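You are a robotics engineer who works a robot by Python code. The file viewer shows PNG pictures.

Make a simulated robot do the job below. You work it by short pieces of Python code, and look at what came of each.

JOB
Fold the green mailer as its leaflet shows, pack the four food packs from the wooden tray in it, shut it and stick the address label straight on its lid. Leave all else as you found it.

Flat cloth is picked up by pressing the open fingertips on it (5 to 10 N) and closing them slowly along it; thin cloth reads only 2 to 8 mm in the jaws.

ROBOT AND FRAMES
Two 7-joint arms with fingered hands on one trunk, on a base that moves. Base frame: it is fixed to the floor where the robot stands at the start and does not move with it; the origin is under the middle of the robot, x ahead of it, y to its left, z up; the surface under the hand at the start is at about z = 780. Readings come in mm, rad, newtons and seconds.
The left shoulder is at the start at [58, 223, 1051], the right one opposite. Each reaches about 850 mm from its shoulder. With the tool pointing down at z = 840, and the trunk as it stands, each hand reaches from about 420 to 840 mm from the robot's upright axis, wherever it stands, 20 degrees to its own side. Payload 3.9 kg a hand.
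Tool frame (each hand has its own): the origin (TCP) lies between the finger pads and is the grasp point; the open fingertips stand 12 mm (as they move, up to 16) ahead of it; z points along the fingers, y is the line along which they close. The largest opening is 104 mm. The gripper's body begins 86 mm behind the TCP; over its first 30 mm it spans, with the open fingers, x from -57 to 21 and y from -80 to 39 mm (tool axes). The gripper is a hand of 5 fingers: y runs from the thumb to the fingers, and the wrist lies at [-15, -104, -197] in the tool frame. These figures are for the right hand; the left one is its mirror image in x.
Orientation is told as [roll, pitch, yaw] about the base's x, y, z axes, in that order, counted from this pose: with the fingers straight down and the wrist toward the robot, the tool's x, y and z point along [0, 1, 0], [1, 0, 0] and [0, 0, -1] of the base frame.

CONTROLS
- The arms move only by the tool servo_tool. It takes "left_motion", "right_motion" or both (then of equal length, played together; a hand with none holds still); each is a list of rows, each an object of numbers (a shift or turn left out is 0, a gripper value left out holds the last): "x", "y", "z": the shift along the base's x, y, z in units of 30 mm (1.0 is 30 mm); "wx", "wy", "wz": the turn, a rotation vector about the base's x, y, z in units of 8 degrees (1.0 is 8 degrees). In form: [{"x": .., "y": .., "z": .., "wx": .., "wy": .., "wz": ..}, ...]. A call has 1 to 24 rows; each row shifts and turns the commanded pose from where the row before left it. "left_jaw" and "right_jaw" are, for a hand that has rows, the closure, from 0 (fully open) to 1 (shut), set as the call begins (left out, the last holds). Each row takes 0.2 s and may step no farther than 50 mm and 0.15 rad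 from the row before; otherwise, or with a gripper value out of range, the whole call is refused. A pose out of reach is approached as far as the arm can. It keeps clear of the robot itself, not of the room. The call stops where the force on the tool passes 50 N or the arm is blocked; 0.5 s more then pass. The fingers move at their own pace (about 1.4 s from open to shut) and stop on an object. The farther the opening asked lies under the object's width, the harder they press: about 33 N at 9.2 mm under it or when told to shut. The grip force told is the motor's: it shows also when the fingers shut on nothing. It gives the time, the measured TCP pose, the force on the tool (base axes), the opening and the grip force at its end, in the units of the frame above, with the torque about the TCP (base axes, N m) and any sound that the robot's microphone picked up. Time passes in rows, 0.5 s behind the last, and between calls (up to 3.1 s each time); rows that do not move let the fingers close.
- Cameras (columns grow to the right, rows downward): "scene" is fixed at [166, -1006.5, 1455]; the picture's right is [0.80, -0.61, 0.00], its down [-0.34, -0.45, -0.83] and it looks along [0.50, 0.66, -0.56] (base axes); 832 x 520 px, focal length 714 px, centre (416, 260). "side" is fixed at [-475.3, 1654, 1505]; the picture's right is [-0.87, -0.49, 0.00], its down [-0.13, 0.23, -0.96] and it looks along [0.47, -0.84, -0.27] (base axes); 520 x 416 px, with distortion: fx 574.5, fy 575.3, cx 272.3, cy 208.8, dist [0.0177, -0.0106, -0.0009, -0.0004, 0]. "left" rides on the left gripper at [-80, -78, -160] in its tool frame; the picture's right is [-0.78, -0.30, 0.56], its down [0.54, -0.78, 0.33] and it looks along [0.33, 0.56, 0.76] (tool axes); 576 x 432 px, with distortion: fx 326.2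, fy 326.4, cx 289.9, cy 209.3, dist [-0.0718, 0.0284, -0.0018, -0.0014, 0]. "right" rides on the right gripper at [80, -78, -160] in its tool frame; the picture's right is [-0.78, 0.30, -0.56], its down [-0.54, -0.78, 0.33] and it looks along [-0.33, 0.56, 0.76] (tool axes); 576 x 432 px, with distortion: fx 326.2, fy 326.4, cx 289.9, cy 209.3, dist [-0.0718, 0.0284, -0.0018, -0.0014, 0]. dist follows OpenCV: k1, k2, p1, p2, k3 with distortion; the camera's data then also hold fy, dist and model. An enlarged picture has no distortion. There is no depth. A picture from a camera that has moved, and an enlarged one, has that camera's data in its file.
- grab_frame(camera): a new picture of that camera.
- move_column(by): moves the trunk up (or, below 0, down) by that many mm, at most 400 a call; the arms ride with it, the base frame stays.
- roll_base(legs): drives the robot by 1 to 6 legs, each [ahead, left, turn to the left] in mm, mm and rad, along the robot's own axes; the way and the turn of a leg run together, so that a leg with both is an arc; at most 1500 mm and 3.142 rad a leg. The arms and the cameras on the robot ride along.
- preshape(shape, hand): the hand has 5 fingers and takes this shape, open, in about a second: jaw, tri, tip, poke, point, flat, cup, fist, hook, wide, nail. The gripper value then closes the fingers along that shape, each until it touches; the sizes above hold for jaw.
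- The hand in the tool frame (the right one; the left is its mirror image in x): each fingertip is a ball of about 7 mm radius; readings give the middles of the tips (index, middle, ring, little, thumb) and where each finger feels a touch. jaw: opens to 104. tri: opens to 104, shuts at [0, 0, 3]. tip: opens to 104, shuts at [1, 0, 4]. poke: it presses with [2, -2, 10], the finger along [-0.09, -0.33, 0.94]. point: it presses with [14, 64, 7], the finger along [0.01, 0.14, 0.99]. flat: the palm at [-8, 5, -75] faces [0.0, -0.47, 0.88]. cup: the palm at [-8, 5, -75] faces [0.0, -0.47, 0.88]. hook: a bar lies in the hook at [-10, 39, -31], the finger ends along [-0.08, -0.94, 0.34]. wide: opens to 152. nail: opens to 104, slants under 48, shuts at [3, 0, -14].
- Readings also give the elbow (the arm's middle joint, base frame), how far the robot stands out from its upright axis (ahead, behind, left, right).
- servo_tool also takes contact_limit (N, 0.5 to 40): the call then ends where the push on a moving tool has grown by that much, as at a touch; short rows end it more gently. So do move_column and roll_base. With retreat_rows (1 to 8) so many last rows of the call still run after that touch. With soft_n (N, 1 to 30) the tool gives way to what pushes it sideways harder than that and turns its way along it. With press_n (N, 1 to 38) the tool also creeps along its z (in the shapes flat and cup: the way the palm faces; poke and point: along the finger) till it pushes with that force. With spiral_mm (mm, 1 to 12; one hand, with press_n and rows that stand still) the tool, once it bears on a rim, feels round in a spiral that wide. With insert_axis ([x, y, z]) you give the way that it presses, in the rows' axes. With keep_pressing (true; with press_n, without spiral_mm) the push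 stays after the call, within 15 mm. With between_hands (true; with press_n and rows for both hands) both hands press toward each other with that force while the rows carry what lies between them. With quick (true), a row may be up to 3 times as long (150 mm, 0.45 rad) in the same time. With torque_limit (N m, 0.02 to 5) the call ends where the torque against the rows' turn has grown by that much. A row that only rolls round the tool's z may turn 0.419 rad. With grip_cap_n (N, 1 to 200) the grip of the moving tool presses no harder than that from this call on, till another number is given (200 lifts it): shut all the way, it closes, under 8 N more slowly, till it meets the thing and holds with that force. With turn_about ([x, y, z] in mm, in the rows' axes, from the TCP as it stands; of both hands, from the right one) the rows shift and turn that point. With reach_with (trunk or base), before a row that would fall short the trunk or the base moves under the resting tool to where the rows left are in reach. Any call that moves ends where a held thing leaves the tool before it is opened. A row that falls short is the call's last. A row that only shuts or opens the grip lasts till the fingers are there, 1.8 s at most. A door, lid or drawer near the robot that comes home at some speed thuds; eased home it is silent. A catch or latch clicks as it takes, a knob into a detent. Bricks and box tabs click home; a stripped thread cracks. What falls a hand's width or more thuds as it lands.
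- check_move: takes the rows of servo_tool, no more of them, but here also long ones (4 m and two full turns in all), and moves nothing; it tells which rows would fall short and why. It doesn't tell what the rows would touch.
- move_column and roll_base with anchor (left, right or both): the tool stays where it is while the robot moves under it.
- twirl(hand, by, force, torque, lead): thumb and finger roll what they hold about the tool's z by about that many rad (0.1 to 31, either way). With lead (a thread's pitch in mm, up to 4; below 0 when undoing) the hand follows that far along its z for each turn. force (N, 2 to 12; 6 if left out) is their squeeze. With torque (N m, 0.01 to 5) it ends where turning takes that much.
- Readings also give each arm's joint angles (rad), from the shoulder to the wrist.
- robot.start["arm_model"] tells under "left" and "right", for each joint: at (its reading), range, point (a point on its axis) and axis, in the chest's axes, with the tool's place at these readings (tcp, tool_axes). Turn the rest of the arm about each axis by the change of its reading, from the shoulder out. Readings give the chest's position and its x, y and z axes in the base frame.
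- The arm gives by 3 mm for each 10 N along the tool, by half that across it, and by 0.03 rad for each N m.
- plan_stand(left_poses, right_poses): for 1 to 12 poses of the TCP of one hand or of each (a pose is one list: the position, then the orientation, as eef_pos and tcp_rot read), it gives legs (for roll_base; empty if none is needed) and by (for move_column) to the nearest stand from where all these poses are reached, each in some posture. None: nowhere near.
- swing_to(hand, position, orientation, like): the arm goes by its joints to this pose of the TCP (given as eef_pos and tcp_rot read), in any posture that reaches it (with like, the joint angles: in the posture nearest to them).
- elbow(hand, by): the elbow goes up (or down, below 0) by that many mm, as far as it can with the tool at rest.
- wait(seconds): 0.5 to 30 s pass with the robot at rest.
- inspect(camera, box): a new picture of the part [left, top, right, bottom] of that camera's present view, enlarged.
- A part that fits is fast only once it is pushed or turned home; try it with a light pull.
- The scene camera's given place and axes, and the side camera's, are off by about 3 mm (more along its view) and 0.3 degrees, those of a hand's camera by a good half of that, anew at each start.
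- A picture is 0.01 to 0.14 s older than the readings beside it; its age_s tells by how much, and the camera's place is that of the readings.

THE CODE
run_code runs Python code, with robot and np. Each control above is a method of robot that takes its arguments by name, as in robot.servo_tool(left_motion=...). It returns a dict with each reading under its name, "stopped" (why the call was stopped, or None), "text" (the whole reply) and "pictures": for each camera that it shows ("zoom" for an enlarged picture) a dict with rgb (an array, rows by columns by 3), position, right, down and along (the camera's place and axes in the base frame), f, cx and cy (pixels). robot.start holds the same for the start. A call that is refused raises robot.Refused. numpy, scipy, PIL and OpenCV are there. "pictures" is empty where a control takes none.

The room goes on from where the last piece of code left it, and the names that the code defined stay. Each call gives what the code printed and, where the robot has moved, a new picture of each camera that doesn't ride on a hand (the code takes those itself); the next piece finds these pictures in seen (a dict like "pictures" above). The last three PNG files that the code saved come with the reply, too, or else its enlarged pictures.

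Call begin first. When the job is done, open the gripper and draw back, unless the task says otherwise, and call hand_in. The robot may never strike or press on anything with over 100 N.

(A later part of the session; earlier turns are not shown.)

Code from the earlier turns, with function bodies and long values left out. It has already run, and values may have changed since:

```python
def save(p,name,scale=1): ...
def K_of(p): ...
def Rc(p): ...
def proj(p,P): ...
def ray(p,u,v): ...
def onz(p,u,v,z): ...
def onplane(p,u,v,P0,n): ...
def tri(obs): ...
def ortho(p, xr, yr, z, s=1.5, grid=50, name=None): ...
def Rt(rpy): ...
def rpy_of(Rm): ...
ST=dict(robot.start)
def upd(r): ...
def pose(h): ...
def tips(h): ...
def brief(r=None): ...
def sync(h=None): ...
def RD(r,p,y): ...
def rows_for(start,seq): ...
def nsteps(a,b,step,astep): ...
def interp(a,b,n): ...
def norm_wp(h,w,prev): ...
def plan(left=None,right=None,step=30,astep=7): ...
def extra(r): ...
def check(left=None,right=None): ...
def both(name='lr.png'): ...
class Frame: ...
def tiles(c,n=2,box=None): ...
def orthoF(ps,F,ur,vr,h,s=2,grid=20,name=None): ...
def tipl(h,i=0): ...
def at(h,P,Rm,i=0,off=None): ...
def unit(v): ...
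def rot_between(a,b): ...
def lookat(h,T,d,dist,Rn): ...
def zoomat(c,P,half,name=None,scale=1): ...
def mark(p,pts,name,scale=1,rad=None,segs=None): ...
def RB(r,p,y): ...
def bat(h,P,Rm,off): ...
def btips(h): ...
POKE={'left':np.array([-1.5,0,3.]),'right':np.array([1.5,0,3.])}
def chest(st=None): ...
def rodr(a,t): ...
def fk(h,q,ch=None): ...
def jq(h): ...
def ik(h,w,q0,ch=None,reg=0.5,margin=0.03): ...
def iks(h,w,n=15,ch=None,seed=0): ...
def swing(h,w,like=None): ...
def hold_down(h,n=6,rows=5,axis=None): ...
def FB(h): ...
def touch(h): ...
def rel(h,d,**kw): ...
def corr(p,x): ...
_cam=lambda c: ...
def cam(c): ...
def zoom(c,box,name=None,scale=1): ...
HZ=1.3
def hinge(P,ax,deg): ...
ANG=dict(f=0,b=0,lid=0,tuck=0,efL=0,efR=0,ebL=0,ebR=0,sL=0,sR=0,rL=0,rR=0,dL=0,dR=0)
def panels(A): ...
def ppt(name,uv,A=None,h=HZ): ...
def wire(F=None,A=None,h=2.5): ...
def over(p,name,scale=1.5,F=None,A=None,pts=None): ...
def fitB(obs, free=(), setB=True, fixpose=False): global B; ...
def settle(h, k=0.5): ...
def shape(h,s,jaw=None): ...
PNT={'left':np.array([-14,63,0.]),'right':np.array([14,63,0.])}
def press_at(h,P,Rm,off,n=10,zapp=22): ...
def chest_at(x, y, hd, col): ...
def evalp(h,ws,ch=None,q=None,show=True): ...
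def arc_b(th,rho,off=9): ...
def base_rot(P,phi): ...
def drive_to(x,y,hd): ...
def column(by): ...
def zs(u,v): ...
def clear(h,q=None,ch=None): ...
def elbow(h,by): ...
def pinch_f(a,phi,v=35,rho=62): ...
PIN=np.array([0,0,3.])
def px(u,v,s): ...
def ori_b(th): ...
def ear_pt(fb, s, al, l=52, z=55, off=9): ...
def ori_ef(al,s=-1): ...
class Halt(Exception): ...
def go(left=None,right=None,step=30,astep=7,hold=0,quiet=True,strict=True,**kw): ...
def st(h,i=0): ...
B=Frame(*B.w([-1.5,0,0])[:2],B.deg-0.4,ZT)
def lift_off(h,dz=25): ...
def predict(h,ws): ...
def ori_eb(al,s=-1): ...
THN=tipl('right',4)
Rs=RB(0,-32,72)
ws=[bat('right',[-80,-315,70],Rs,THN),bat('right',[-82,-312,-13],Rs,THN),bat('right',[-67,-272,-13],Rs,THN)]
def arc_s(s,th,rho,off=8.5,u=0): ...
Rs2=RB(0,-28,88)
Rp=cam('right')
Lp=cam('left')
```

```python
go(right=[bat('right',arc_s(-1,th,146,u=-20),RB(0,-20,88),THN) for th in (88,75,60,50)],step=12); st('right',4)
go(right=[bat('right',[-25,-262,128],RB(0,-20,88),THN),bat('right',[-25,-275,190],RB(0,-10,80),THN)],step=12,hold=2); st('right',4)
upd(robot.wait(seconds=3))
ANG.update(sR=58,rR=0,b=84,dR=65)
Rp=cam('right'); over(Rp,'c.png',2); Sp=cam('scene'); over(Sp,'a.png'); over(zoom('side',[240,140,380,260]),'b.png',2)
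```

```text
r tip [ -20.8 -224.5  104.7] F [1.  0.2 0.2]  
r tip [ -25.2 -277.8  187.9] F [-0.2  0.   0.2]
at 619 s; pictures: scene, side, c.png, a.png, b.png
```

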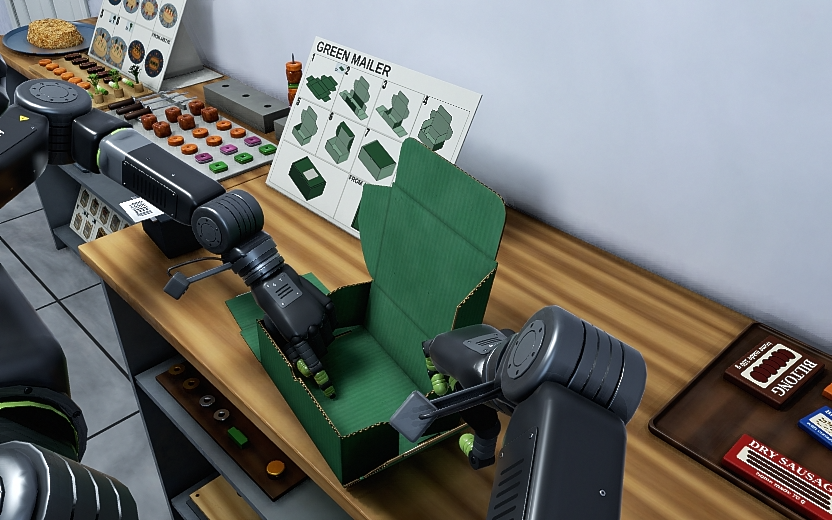

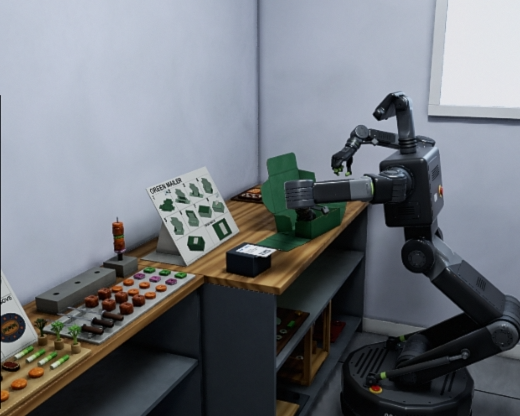

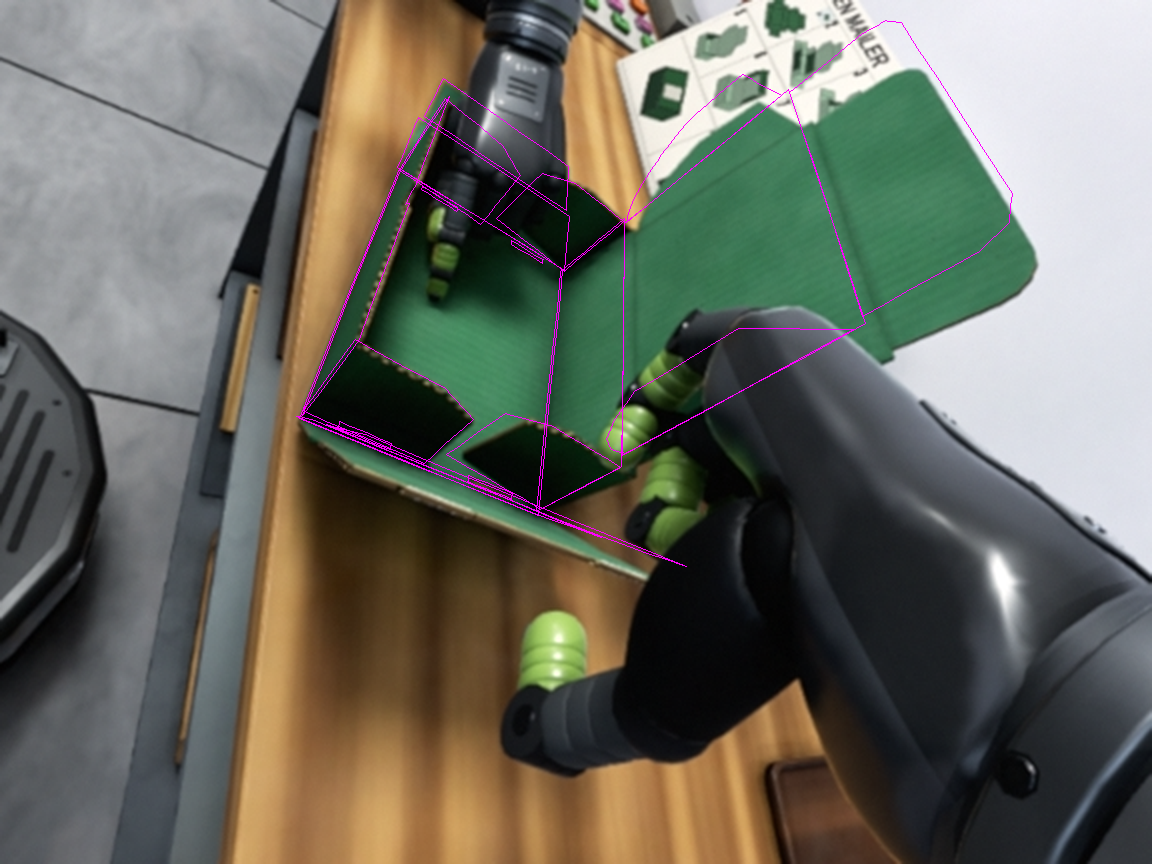

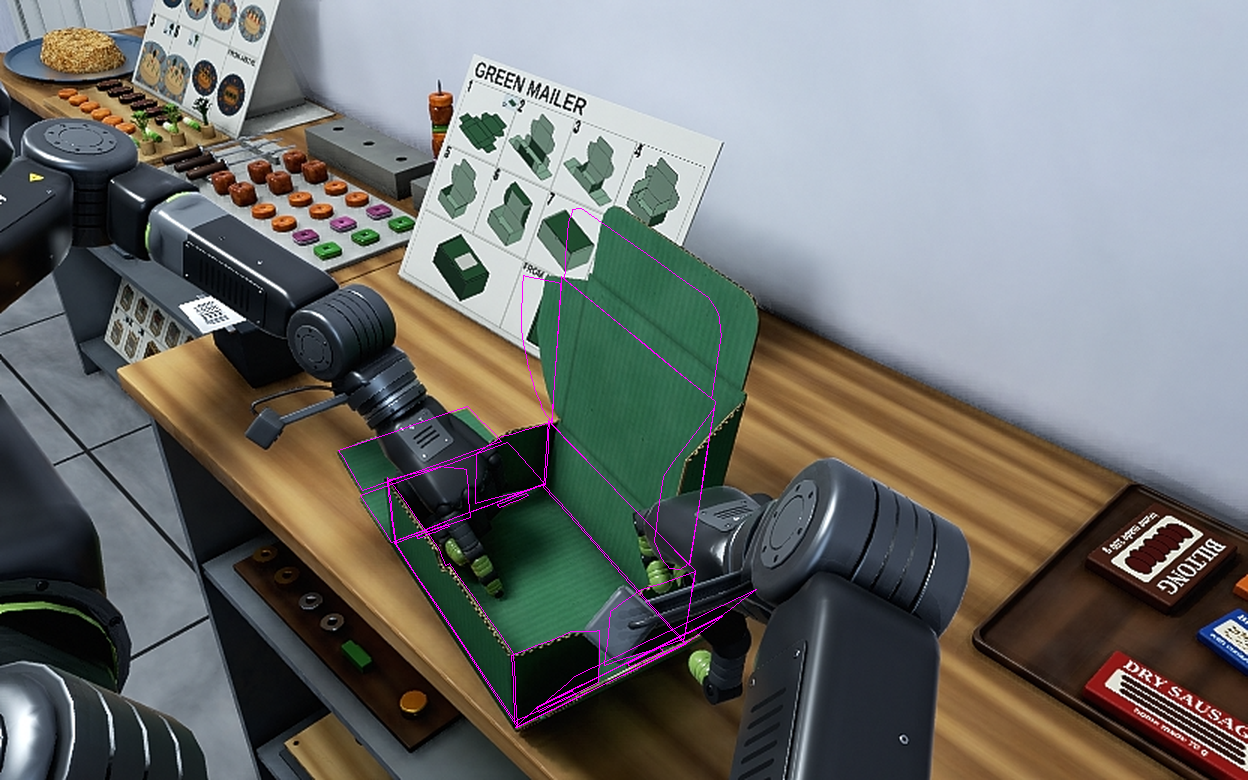

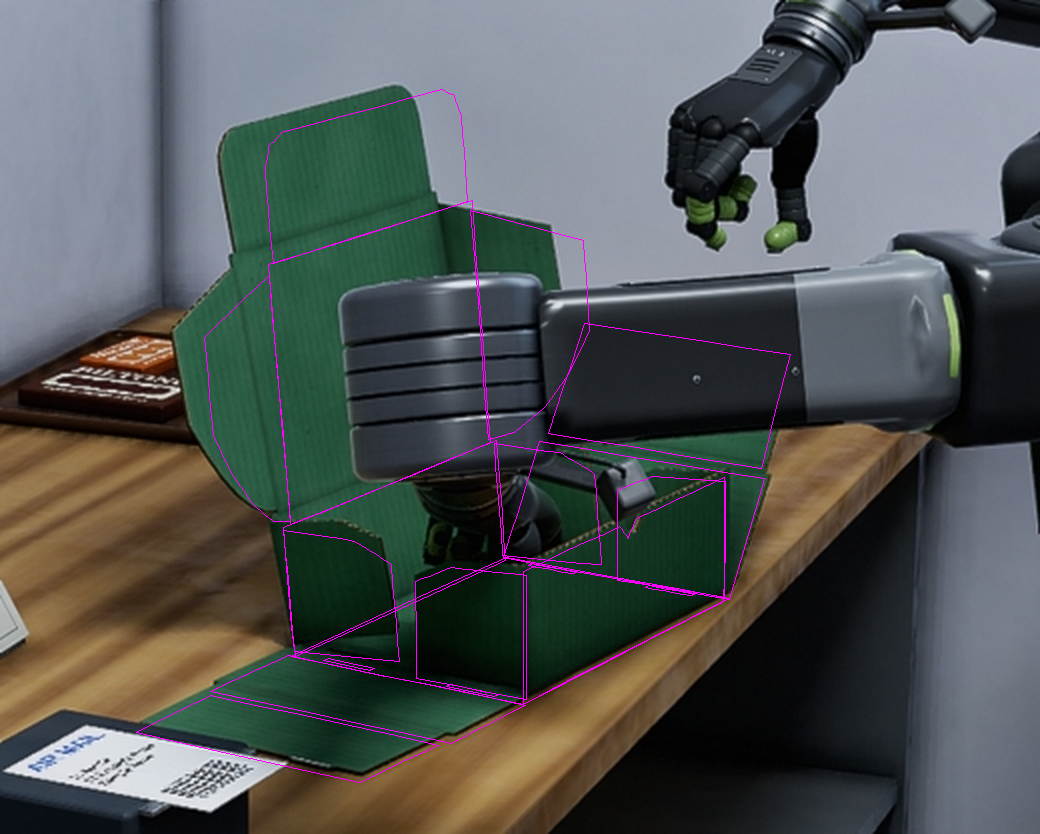

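```python
obs=[(Sp,'lid',(311,-113),px(745,394,1.5)),(Sp,'dR',(282,-181.5),px(684,461,1.5)),(Sp,'dL',(282,181.5),px(541,279,1.5)),(Sp,'lid',(157,113),px(556,422,1.5)),(Sp,'base',(-79,-123.5),px(517,727,1.5)),(Sp,'rL',(-73.5,285),px(338,452,1.5)),(Sp,'f',(-157.5,-120.5),px(513,654,1.5)),
(Rp,'lid',(311,-113),px(892,358,2)),(Rp,'lid',(311,113),px(816,122,2)),(Rp,'dL',(282,181.5),px(760,104,2)),(Rp,'lid',(157,113),px(637,232,2)),(Rp,'base',(79,-120.5),px(540,511,2)),(Rp,'f',(-157.5,-120.5),px(358,342,2))]
fitB(obs,free=('b','lid','dR','f')); ANG['sR']=54
def lidP(n,v,r,A=None):
    T=panels(A or ANG)['lid'][0]; return (T@np.array([157+r,v,HZ-n,1]))[:3]
def frameR(y,z):
    y=unit(y); z=unit(np.array(z)-(np.array(z)@y)*y); return B.R@np.array([np.cross(y,z),y,z]).T
def dust_pose(beta,A,r=110,back=0,extra=0,w=53,gam=25):
    b=np.radians(beta); I=lidP(8.5+extra,-103,r,A); T=lidP(-w*np.sin(b)-(9.5+extra)*np.cos(b),-113-w*np.cos(b)+(9.5+extra)*np.sin(b),r,A)
    up=lidP(0,0,1,A)-lidP(0,0,0,A); g=np.radians(gam)
    Rm=frameR(I-T,np.array([0,np.sin(g),0])-np.cos(g)*unit(up+[0,0,1]))
    return (B.w((I+T)/2)-Rm@np.array([0,0,2.5+back]),Rm),np.linalg.norm(I-T)-14
A1=dict(ANG)
ws=[dust_pose(ANG['dR'],A1,back=70,extra=7)[0],dust_pose(ANG['dR'],A1,extra=7)[0]]+[dust_pose(b,dict(ANG,b=82))[0] for b in (45,20,0,-25)]
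print([round(dust_pose(b,A1)[1]) for b in (65,45,20,0,-25)],dust_pose(ANG['dR'],A1,extra=7)[1],[np.degrees(rpy_of(B.R.T@w[1])).round().tolist() for w in ws])
print(check(right=ws)); predict('right',ws)
```

```text
Frame(512.2,-421.3,-4.97,779.5) {'b': np.float64(77.2), 'lid': np.float64(-0.1), 'dR': np.float64(70.1), 'f': np.float64(91.6)} res mm [2.1 3.9 7.1 4.4 1.2 1.3 0.8 1.1 5.1 4.5 3.7 1.9 1. ]
[51, 53, 53, 52, 48] 58.05444713700355 [[26.0, 13.0, 10.0], [26.0, 13.0, 10.0], [23.0, 6.0, 38.0], [18.0, 4.0, 58.0], [11.0, 2.0, 74.0], [2.0, -1.0, 95.0]]
every row is in reach
right fingertips at the last pose, as now bent (base frame): [[616.0, -535.0, 982.0], [627.0, -570.0, 1014.0], [643.0, -573.0, 1022.0], [655.0, -575.0, 1028.0], [616.0, -598.0, 981.0]]
   r err 0.0 marg 0.49 elb [ 331. -865. 1197.] wr [ 566. -675. 1221.] {'label': 687, 'table': 362, 'leaflet': 524, 'wall': 197}
   r err 0.0 marg 0.43 elb [ 340. -864. 1187.] wr [ 550. -646. 1160.] {'label': 682, 'table': 319, 'leaflet': 489, 'wall': 198}
   r err 0.0 marg 0.6 elb [ 344. -878. 1153.] wr [ 569. -675. 1158.] {'label': 687, 'table': 313, 'leaflet': 501, 'wall': 183}
   r err 0.0 marg 0.63 elb [ 364. -863. 1142.] wr [ 602. -677. 1161.] {'label': 687, 'table': 306, 'leaflet': 488, 'wall': 195}
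   r err 0.0 marg 0.59 elb [ 377. -852. 1135.] wr [ 621. -674. 1164.] {'label': 687, 'table': 298, 'leaflet': 477, 'wall': 205}
   r err 0.0 marg 0.56 elb [ 389. -841. 1124.] wr [ 638. -672. 1163.] {'label': 687, 'table': 289, 'leaflet': 468, 'wall': 214}
at 619 s; pictures: scene, side
```

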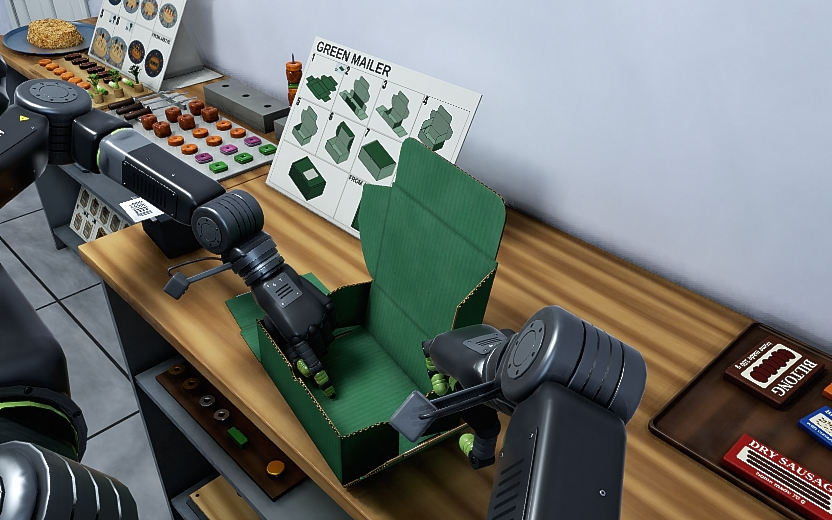

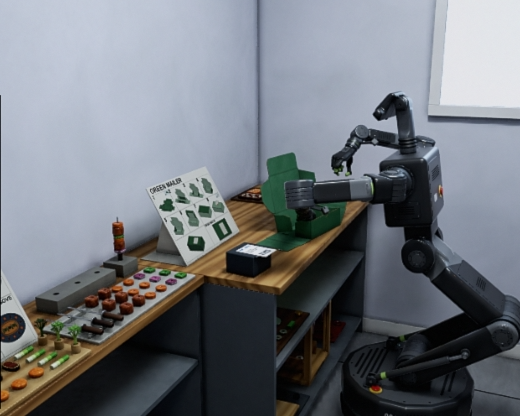

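```python
go(right=(B.w([20,-250,280]),RB(10,0,50)))
def jaw(w): return float(np.clip(1-w/104,0,1))
shape('right','tip',jaw(64))
w0=dust_pose(ANG['dR'],A1,back=70,extra=7)[0]
go(right=[(w0[0]+B.R@np.array([0,-50,10]),w0[1]),w0],hold=2); print(btips('right')[[0,4]])
Rp=cam('right'); over(Rp,'c.png',2); over(zoom('side',[240,120,380,240]),'b.png',2)
```

```text
right tip 63.9 [[-0.4, 38.6, 4.6], [-9.0, -4.0, -47.0], [-24.8, -7.3, -54.3], [-36.3, -7.6, -61.6], [-0.8, -39.3, 1.9]]
[[ 158.2 -129.7  239.4]
 [  84.1 -144.5  258.6]]
at 626 s; pictures: scene, side, c.png, b.png
```

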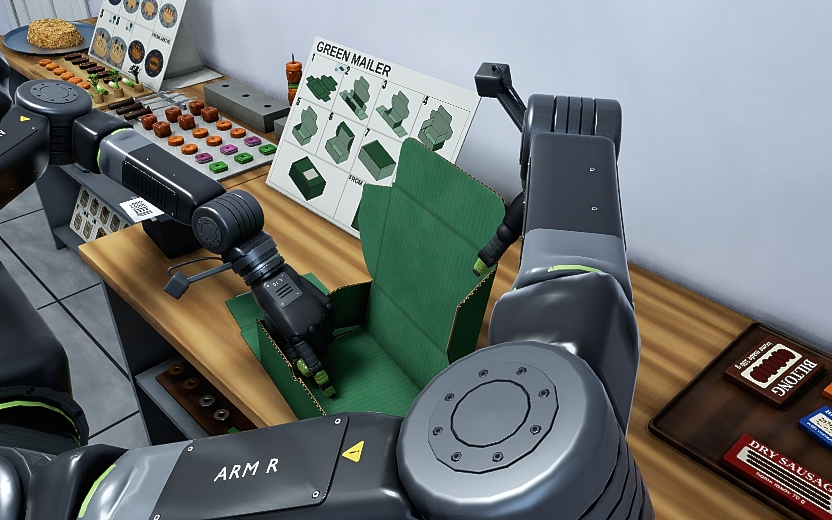

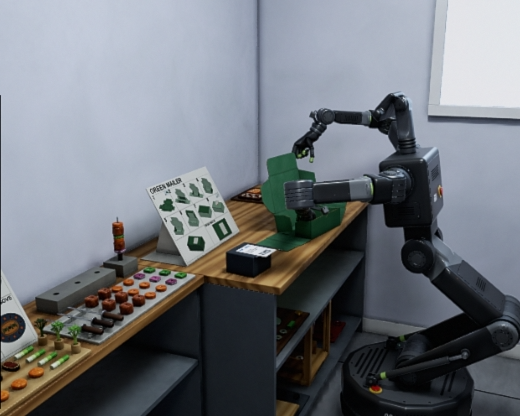

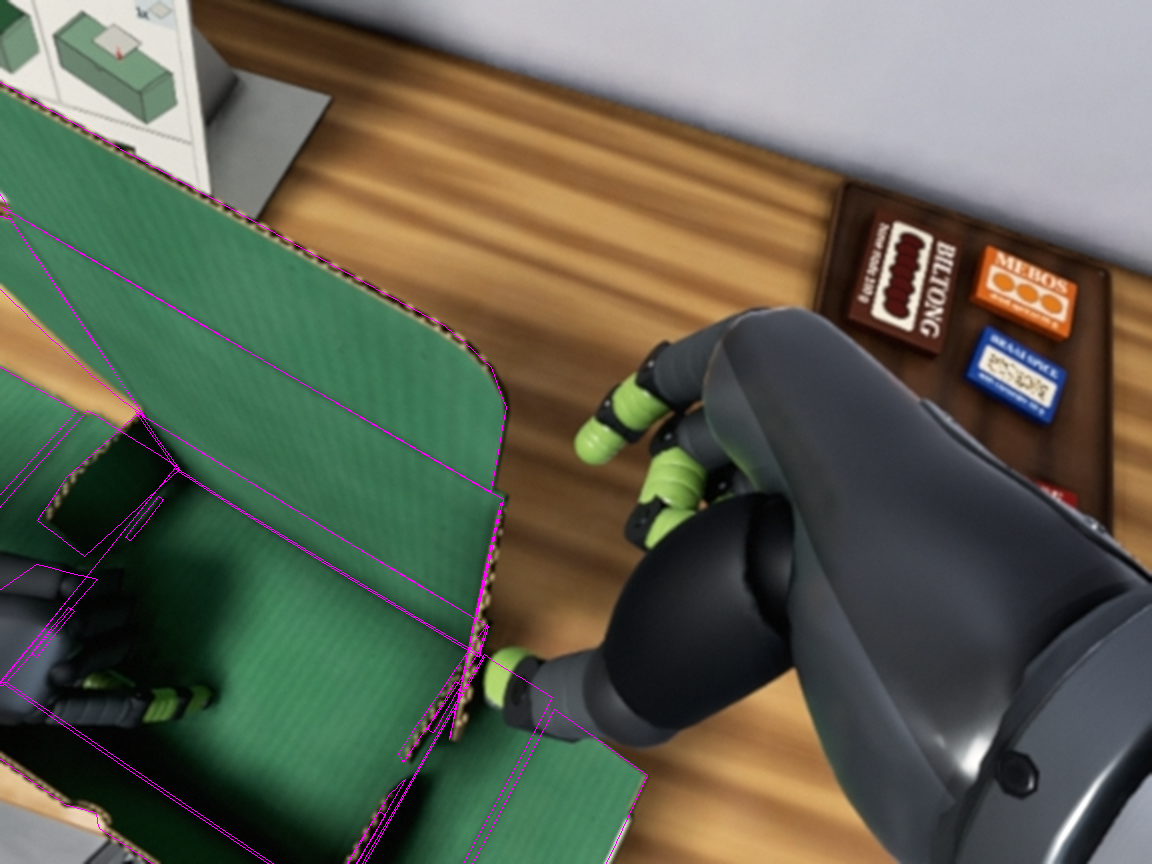

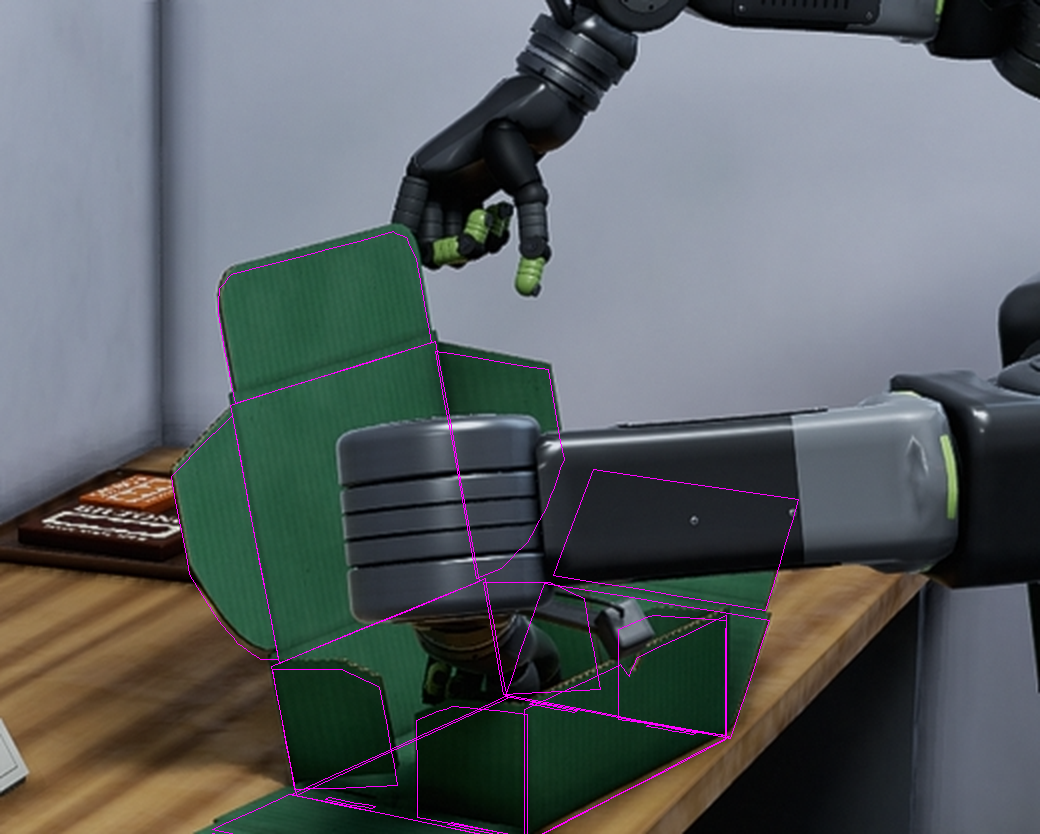

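```python
go(right=dust_pose(ANG['dR'],A1,extra=7)[0],step=8,hold=1); st('right',4)
go(right=dust_pose(62,dict(ANG,b=79))[0],step=5,astep=4,hold=3,right_jaw=jaw(53)); st('right',4); print(ST['right_width'])
for b in (45,28,12):
    go(right=dust_pose(b,dict(ANG,b=82))[0],step=5,astep=4,hold=2); print(b,end=' '); st('right',4)
    if np.linalg.norm(FB('right'))>5: break
ANG.update(b=82,dR=b)
Rp=cam('right'); over(Rp,'c.png',2); over(zoom('side',[240,120,380,240]),'b.png',2)
```

```text
r tip [  63.1 -118.3  197.1] F [0.8 0.6 0.2]  
r tip [  63.2 -130.8  197.9] F [-0.1  0.1  0.3] [-, -, -, -, [-7.1, -38.1, -17.8]] 
53.9
45 r tip [  59.4 -143.7  194. ] F [ 0.1  0.3 -0.2] [[3.6, 29.8, 5.0], -, -, -, [-7.6, -39.4, -17.4]] 
28 r tip [  72.3 -156.4  193.2] F [0.4 0.8 0.2] [[5.3, 30.4, 5.4], -, -, -, [-7.5, -39.4, -17.7]] 
12 r tip [  84.9 -165.5  190.5] F [-0.6 -0.9  0.3] [-, -, -, -, [-7.2, -38.3, -14.8]]
at 634 s; pictures: scene, side, c.png, b.png
```

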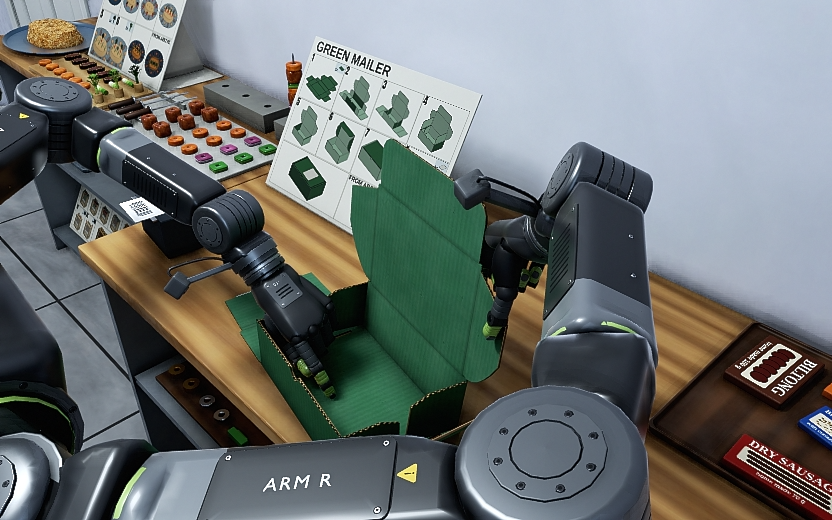

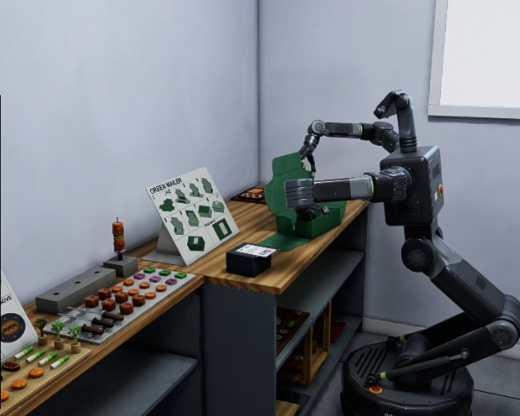

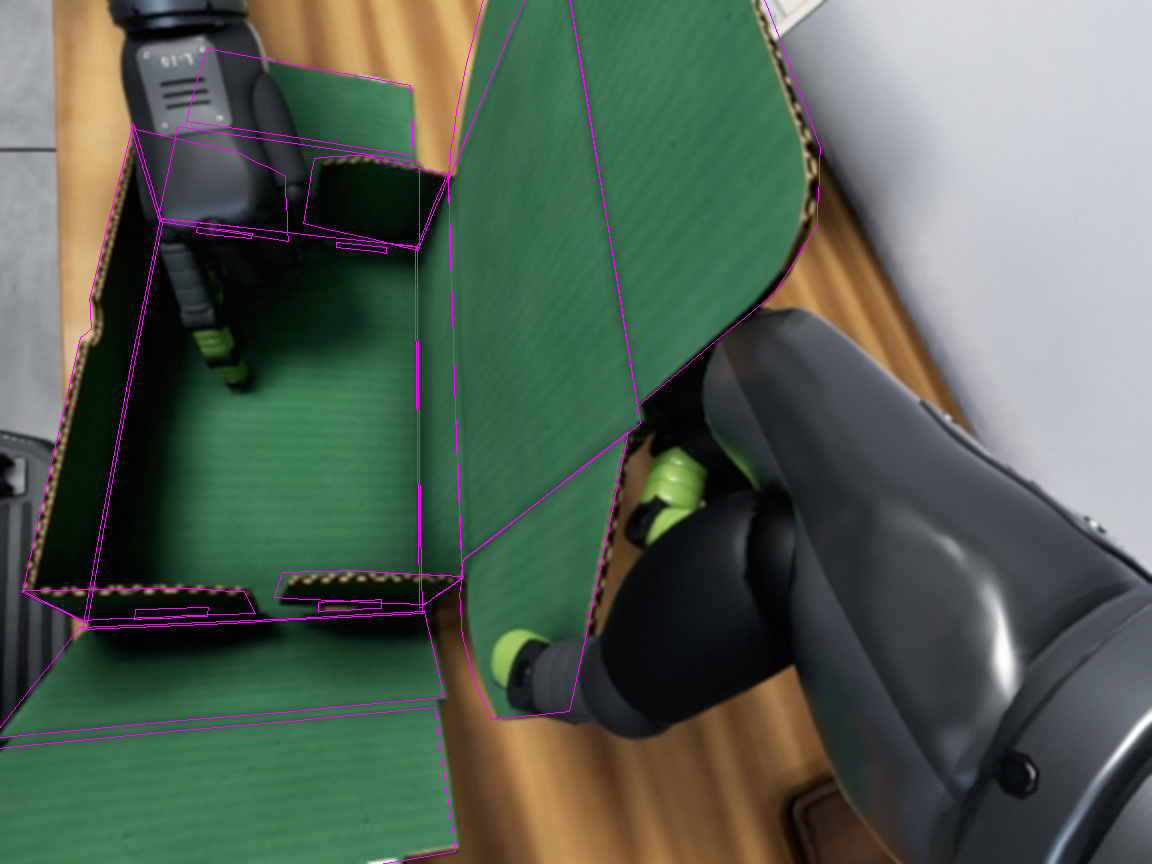

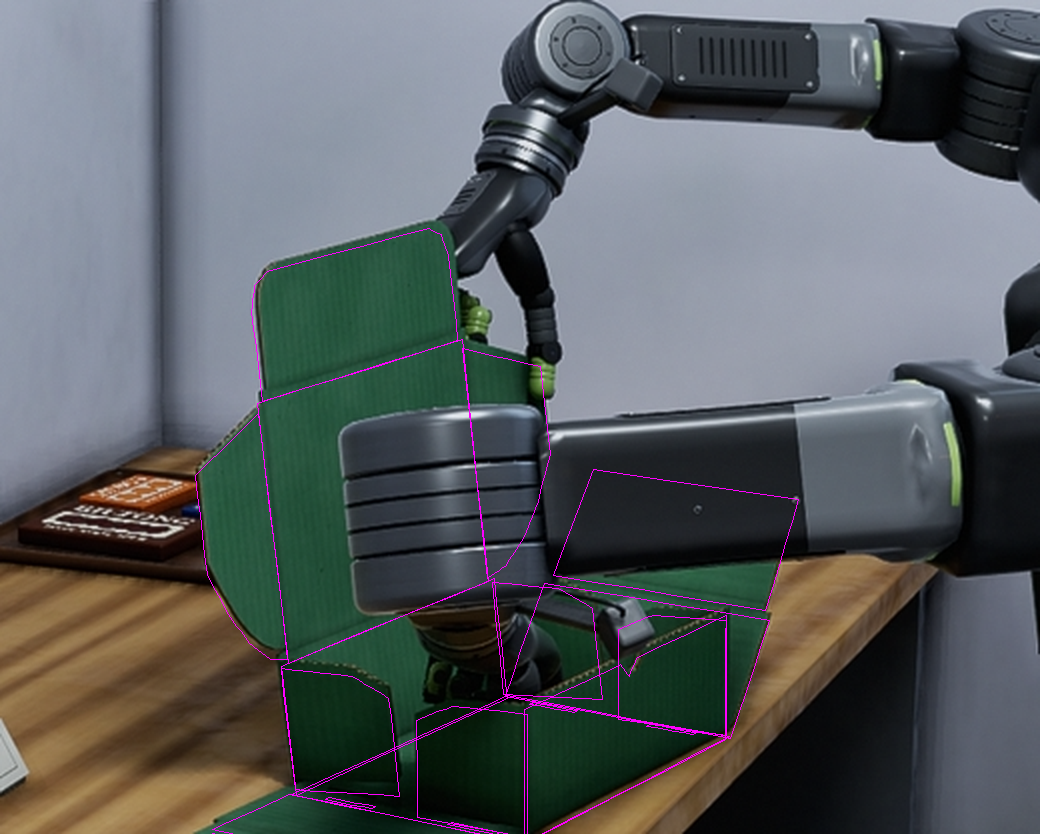

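```python
def dust_pose2(beta,A,lean,**k):
    w,_=dust_pose(beta,A,**k); Q=rodr(B.R@np.array([0,1,0.]),np.radians(lean)); return (w[0],Q@w[1])
for b,ln in ((0,5),(-14,9),(-27,12)):
    go(right=dust_pose2(b,dict(ANG,b=83),ln),step=5,astep=4,hold=2,right_jaw=jaw(53 if b>-10 else 49)); print(b,end=' '); st('right',4)
    if np.linalg.norm(FB('right'))>5: break
ANG.update(b=83,dR=b); Rp=cam('right'); over(Rp,'c.png',2)
upd(robot.wait(seconds=18)); st('right',4)
for b,ln in ((-12,9),(2,5)):
    go(right=dust_pose2(b,dict(ANG,b=83),ln),step=5,astep=4,hold=2); print(b,end=' '); st('right',4)
go(right=dust_pose2(2,dict(ANG,b=83),5,extra=4),step=5,astep=4,hold=6); st('right',4)
ANG.update(b=83,dR=-3); Rp=cam('right'); over(Rp,'a.png',2)
```

```text
0 r tip [  91.7 -166.2  191.5] F [-0.1 -1.3  0.1] [-, -, -, -, [-7.2, -37.3, -15.0]] 
-14 r tip [ 105.7 -163.9  189.7] F [-0.2 -0.3  0.2] [-, -, -, -, [-7.0, -34.3, -16.0]] 
-27 r tip [ 114.9 -165.8  185. ] F [-0.4 -0.1  0.3] [[14.2, 41.2, -43.7], -, -, -, [-6.5, -35.0, -16.3]] 
r tip [ 114.8 -165.8  185.2] F [-0.  -0.2  0.1] [[14.1, 39.8, -43.8], -, -, -, [-6.8, -34.7, -16.4]] 
-12 r tip [ 103.4 -165.8  186.2] F [-0.1 -0.2  0.4]  
left_mean force: [-0.11, 0.88, 16.36]
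left_still pressing with: 16
left_touch: [[-18.8, 68.2, 4.7], -, -, -, -]
right_mean force: [-0.31, 1.13, -0.2]
stopped in row 5 (right hand): the held thing left the tool; the commanded pose is now the measured one
L p=[ 495.8 -341.2  786.1] rpy=[ 14.   -5.3 -87.1] F=[ 0.5  0.  16.4] w=95.7 g=0.1 elb=[ 327.   42. 1052.]
R p=[ 601.6 -564.4  971.3] rpy=[16.   3.4 67.7] F=[-0.6  0.1  0.3] w=47.6 g=0.1 elb=[ 384. -848. 1129.]
t=659.1 stopped=stopped in row 5 (right hand): the held thing left the tool; the commanded pose is now the measured one
Traceback (most recent call last):
  File "code69", line 10, in <module>
    go(right=dust_pose2(b,dict(ANG,b=83),ln),step=5,astep=4,hold=2); print(b,end=' '); st('right',4)
    ~~^^^^^^^^^^^^^^^^^^^^^^^^^^^^^^^^^^^^^^^^^^^^^^^^^^^^^^^^^^^^^
  File "code50", line 21, in go
    if strict: raise Halt('stopped')
               ^^^^^^^^^^^^^^^^^^^^^
Halt: stopped
at 659 s; pictures: scene, side, c.png
```

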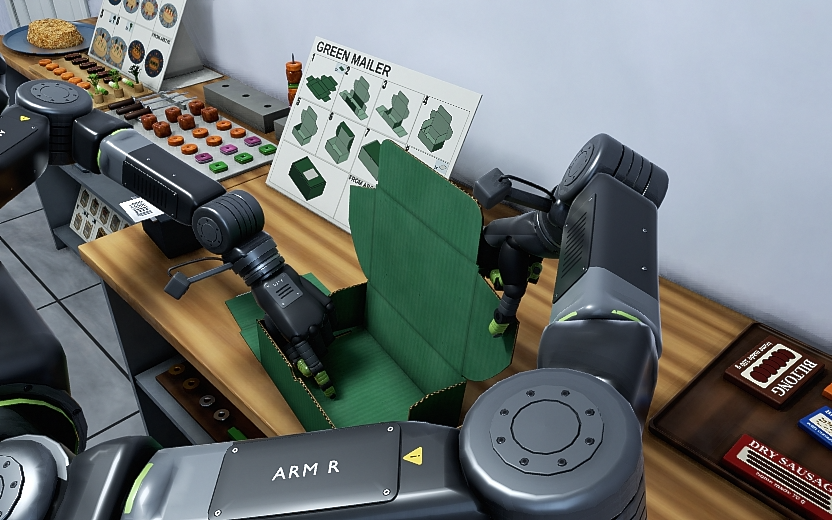

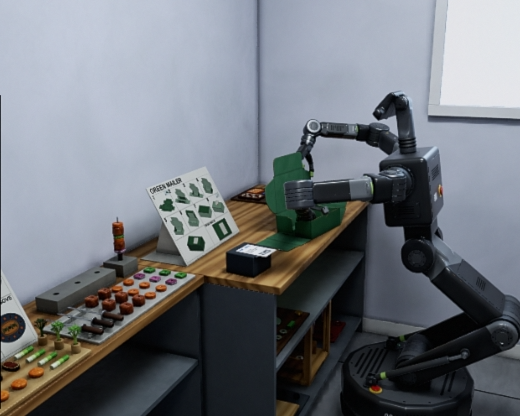

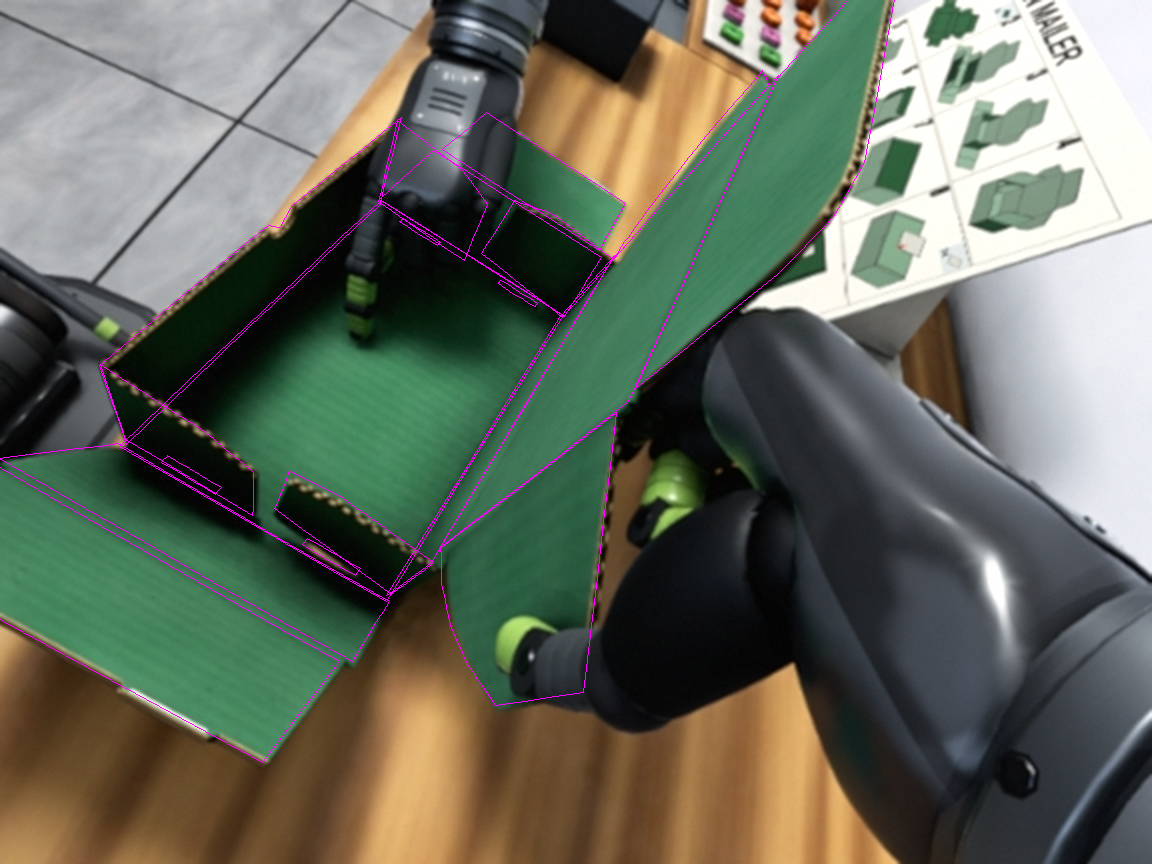

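```python
go(right=dust_pose2(2,dict(ANG,b=91,lid=3),7),step=4,astep=4,hold=2,strict=False); st('right',0)
go(right=dust_pose2(2,dict(ANG,b=91,lid=10),3),step=4,astep=4,hold=2,strict=False); st('right',0)
upd(robot.wait(seconds=10)); st('right',0)
ANG.update(b=91,lid=10,dR=-12); Rp=cam('right'); over(Rp,'a.png',2)
go(right=dust_pose2(4,dict(ANG,b=87,lid=0),7),step=2,astep=4,hold=2,strict=False); st('right',0)
w=dust_pose2(4,dict(ANG,b=87,lid=0),7,back=45)
go(right=[(w[0]+B.R@np.array([0,-25,0]),w[1]),(w[0]+B.R@np.array([0,-90,10]),w[1])],step=10,hold=2,strict=False); st('right',0)
upd(robot.wait(seconds=5))
ANG.update(b=88,lid=0); Rp=cam('right'); over(Rp,'c.png',2); over(zoom('side',[240,120,380,240]),'b.png',2)
```

```text
r tip [  77.5 -103.7  187.9] F [ 0.1 -0.2  0.3]  
r tip [  65.1 -103.4  186.4] F [ 0.6 -0.1  0.4] [[4.8, 30.6, 6.0], -, -, -, -] 
r tip [  65.6 -103.3  187.4] F [ 0.7 -0.   0.1] [[6.6, 30.7, 5.7], -, -, -, -] 
r tip [  97.3 -102.6  185.8] F [-0.  -0.4  0.2]  
r tip [ 105.  -196.1  238.7] F [ 0.2 -0.1  0. ]
at 685 s; pictures: scene, side, a.png, c.png, b.png
```

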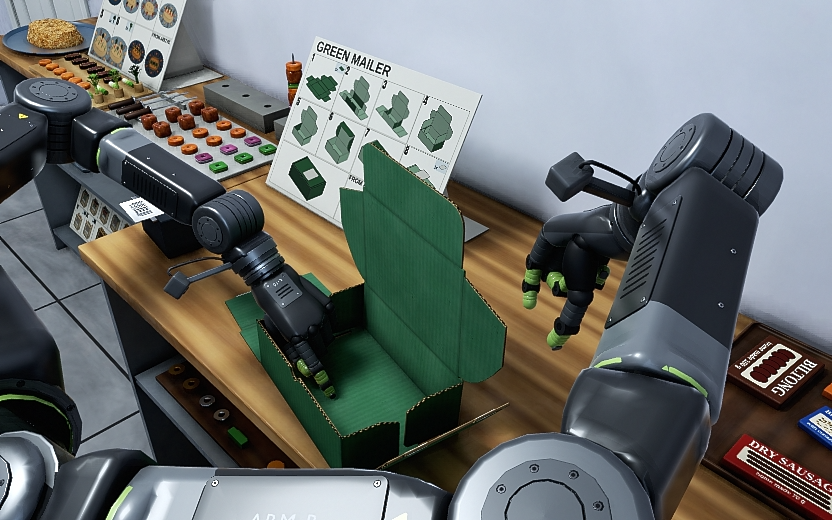

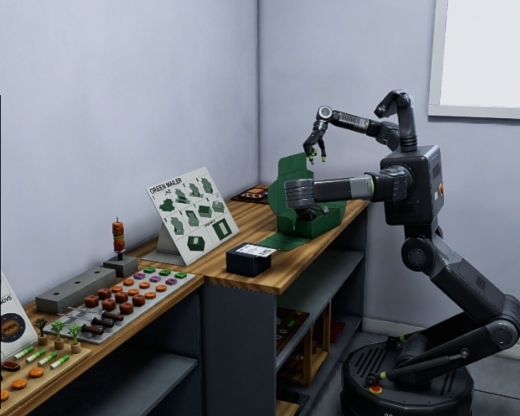

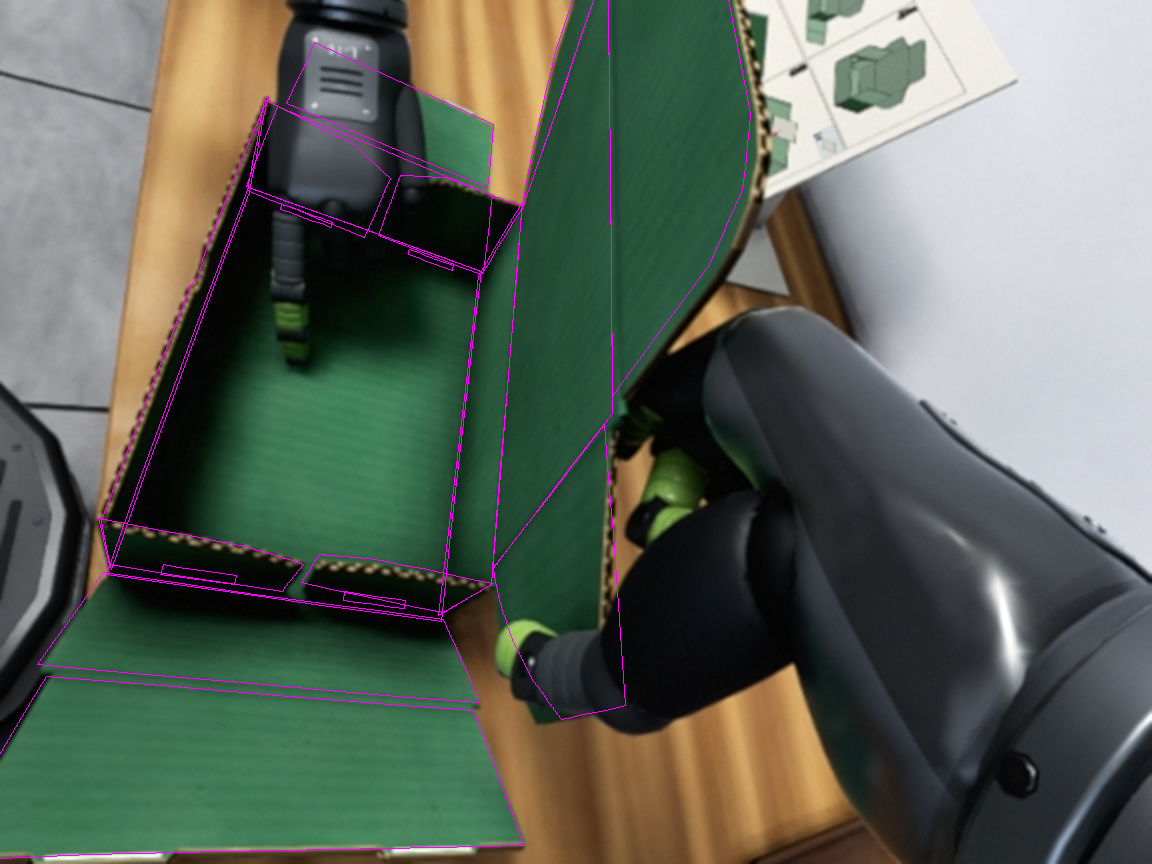

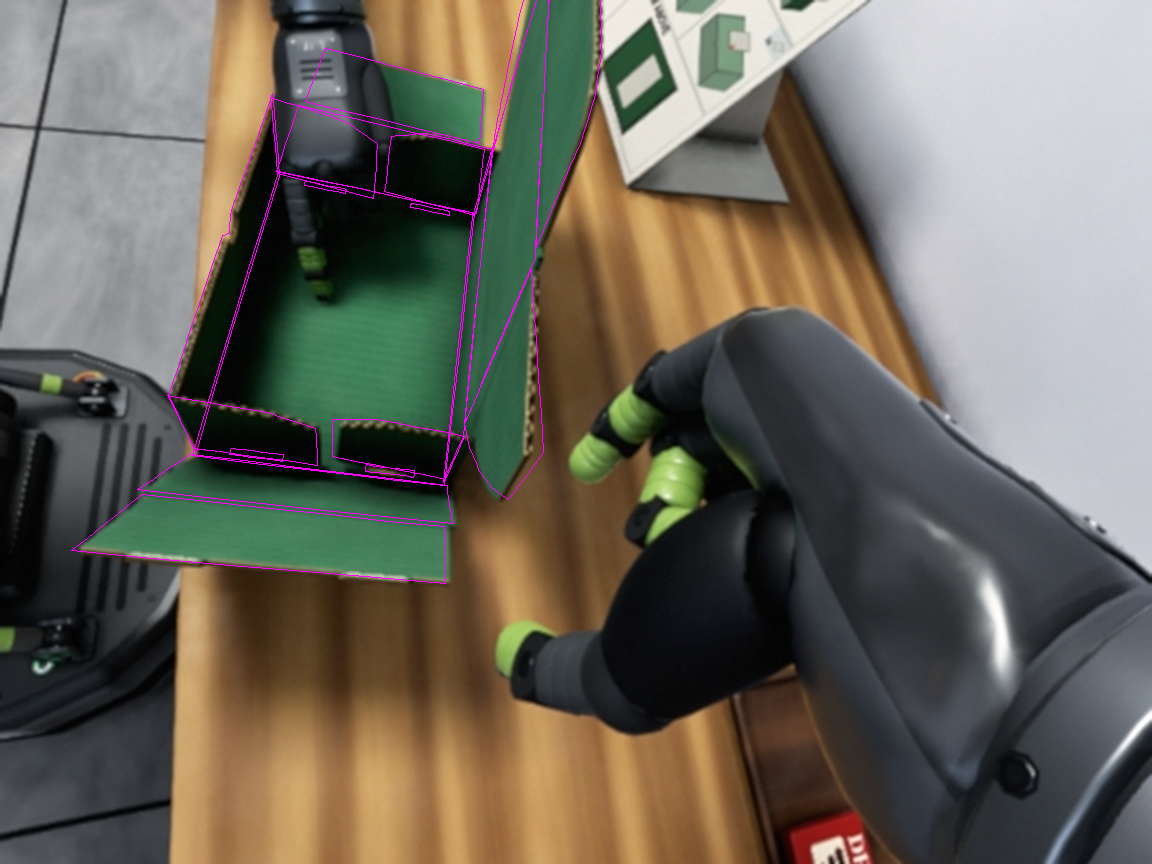

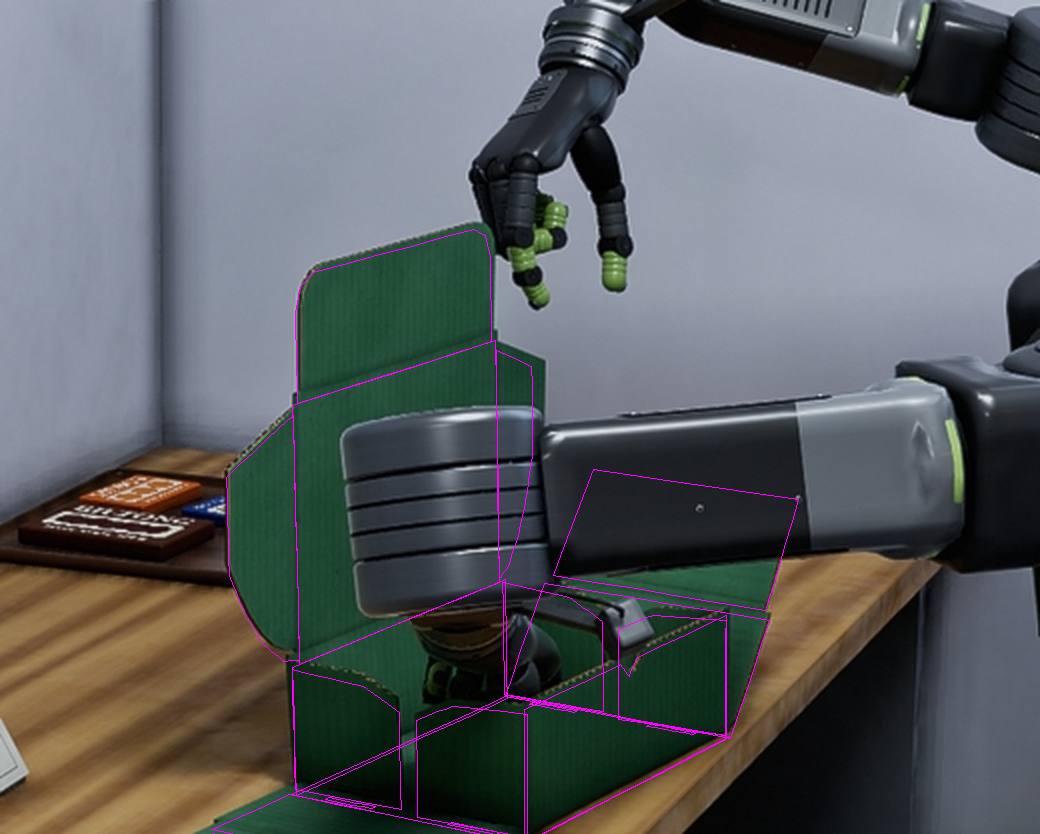

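```python
import inspect as _i
print(ANG)
print(brief() if callable(brief) else '')
```

```text
{'f': np.float64(91.57789861189524), 'b': 88, 'lid': 0, 'tuck': 0, 'efL': 92, 'efR': 90, 'ebL': 88, 'ebR': 94, 'sL': 0, 'sR': 54, 'rL': 0, 'rR': 0, 'dL': 0, 'dR': -12}
L p=[ 495.5 -341.2  786.4] rpy=[ 13.8  -5.2 -87.2] F=[-1.6  1.2 16.6] w=0.1 g=0.1 elb=[ 328.   42. 1055.]
R p=[ 587.9 -655.1 1023.7] rpy=[16.6  3.1 66.5] F=[-0.5 -1.1  0. ] w=49.0 g=0.1 elb=[ 345. -882. 1137.]
t=684.6 stopped=None
None
at 685 s; pictures: none, as the robot has not moved
```

```python
print(HZ,THN,PNT,POKE,PIN)
ANG['dR']=-2
p=cam('scene'); save(p,'a.png',1.5)
z=zoomat('scene',B.w([0,0,80]),230); over(z,'b.png',1.5)
z=zoomat('side',B.w([0,0,80]),130); save(z,'c.png',1.5)
```

```text
1.3 [  0.4 -31.4 -15.4] {'left': array([-14.,  63.,   0.]), 'right': array([14., 63.,  0.])} {'left': array([-1.5,  0. ,  3. ]), 'right': array([1.5, 0. , 3. ])} [0. 0. 3.]
at 685 s; pictures: a.png, b.png, c.png
```

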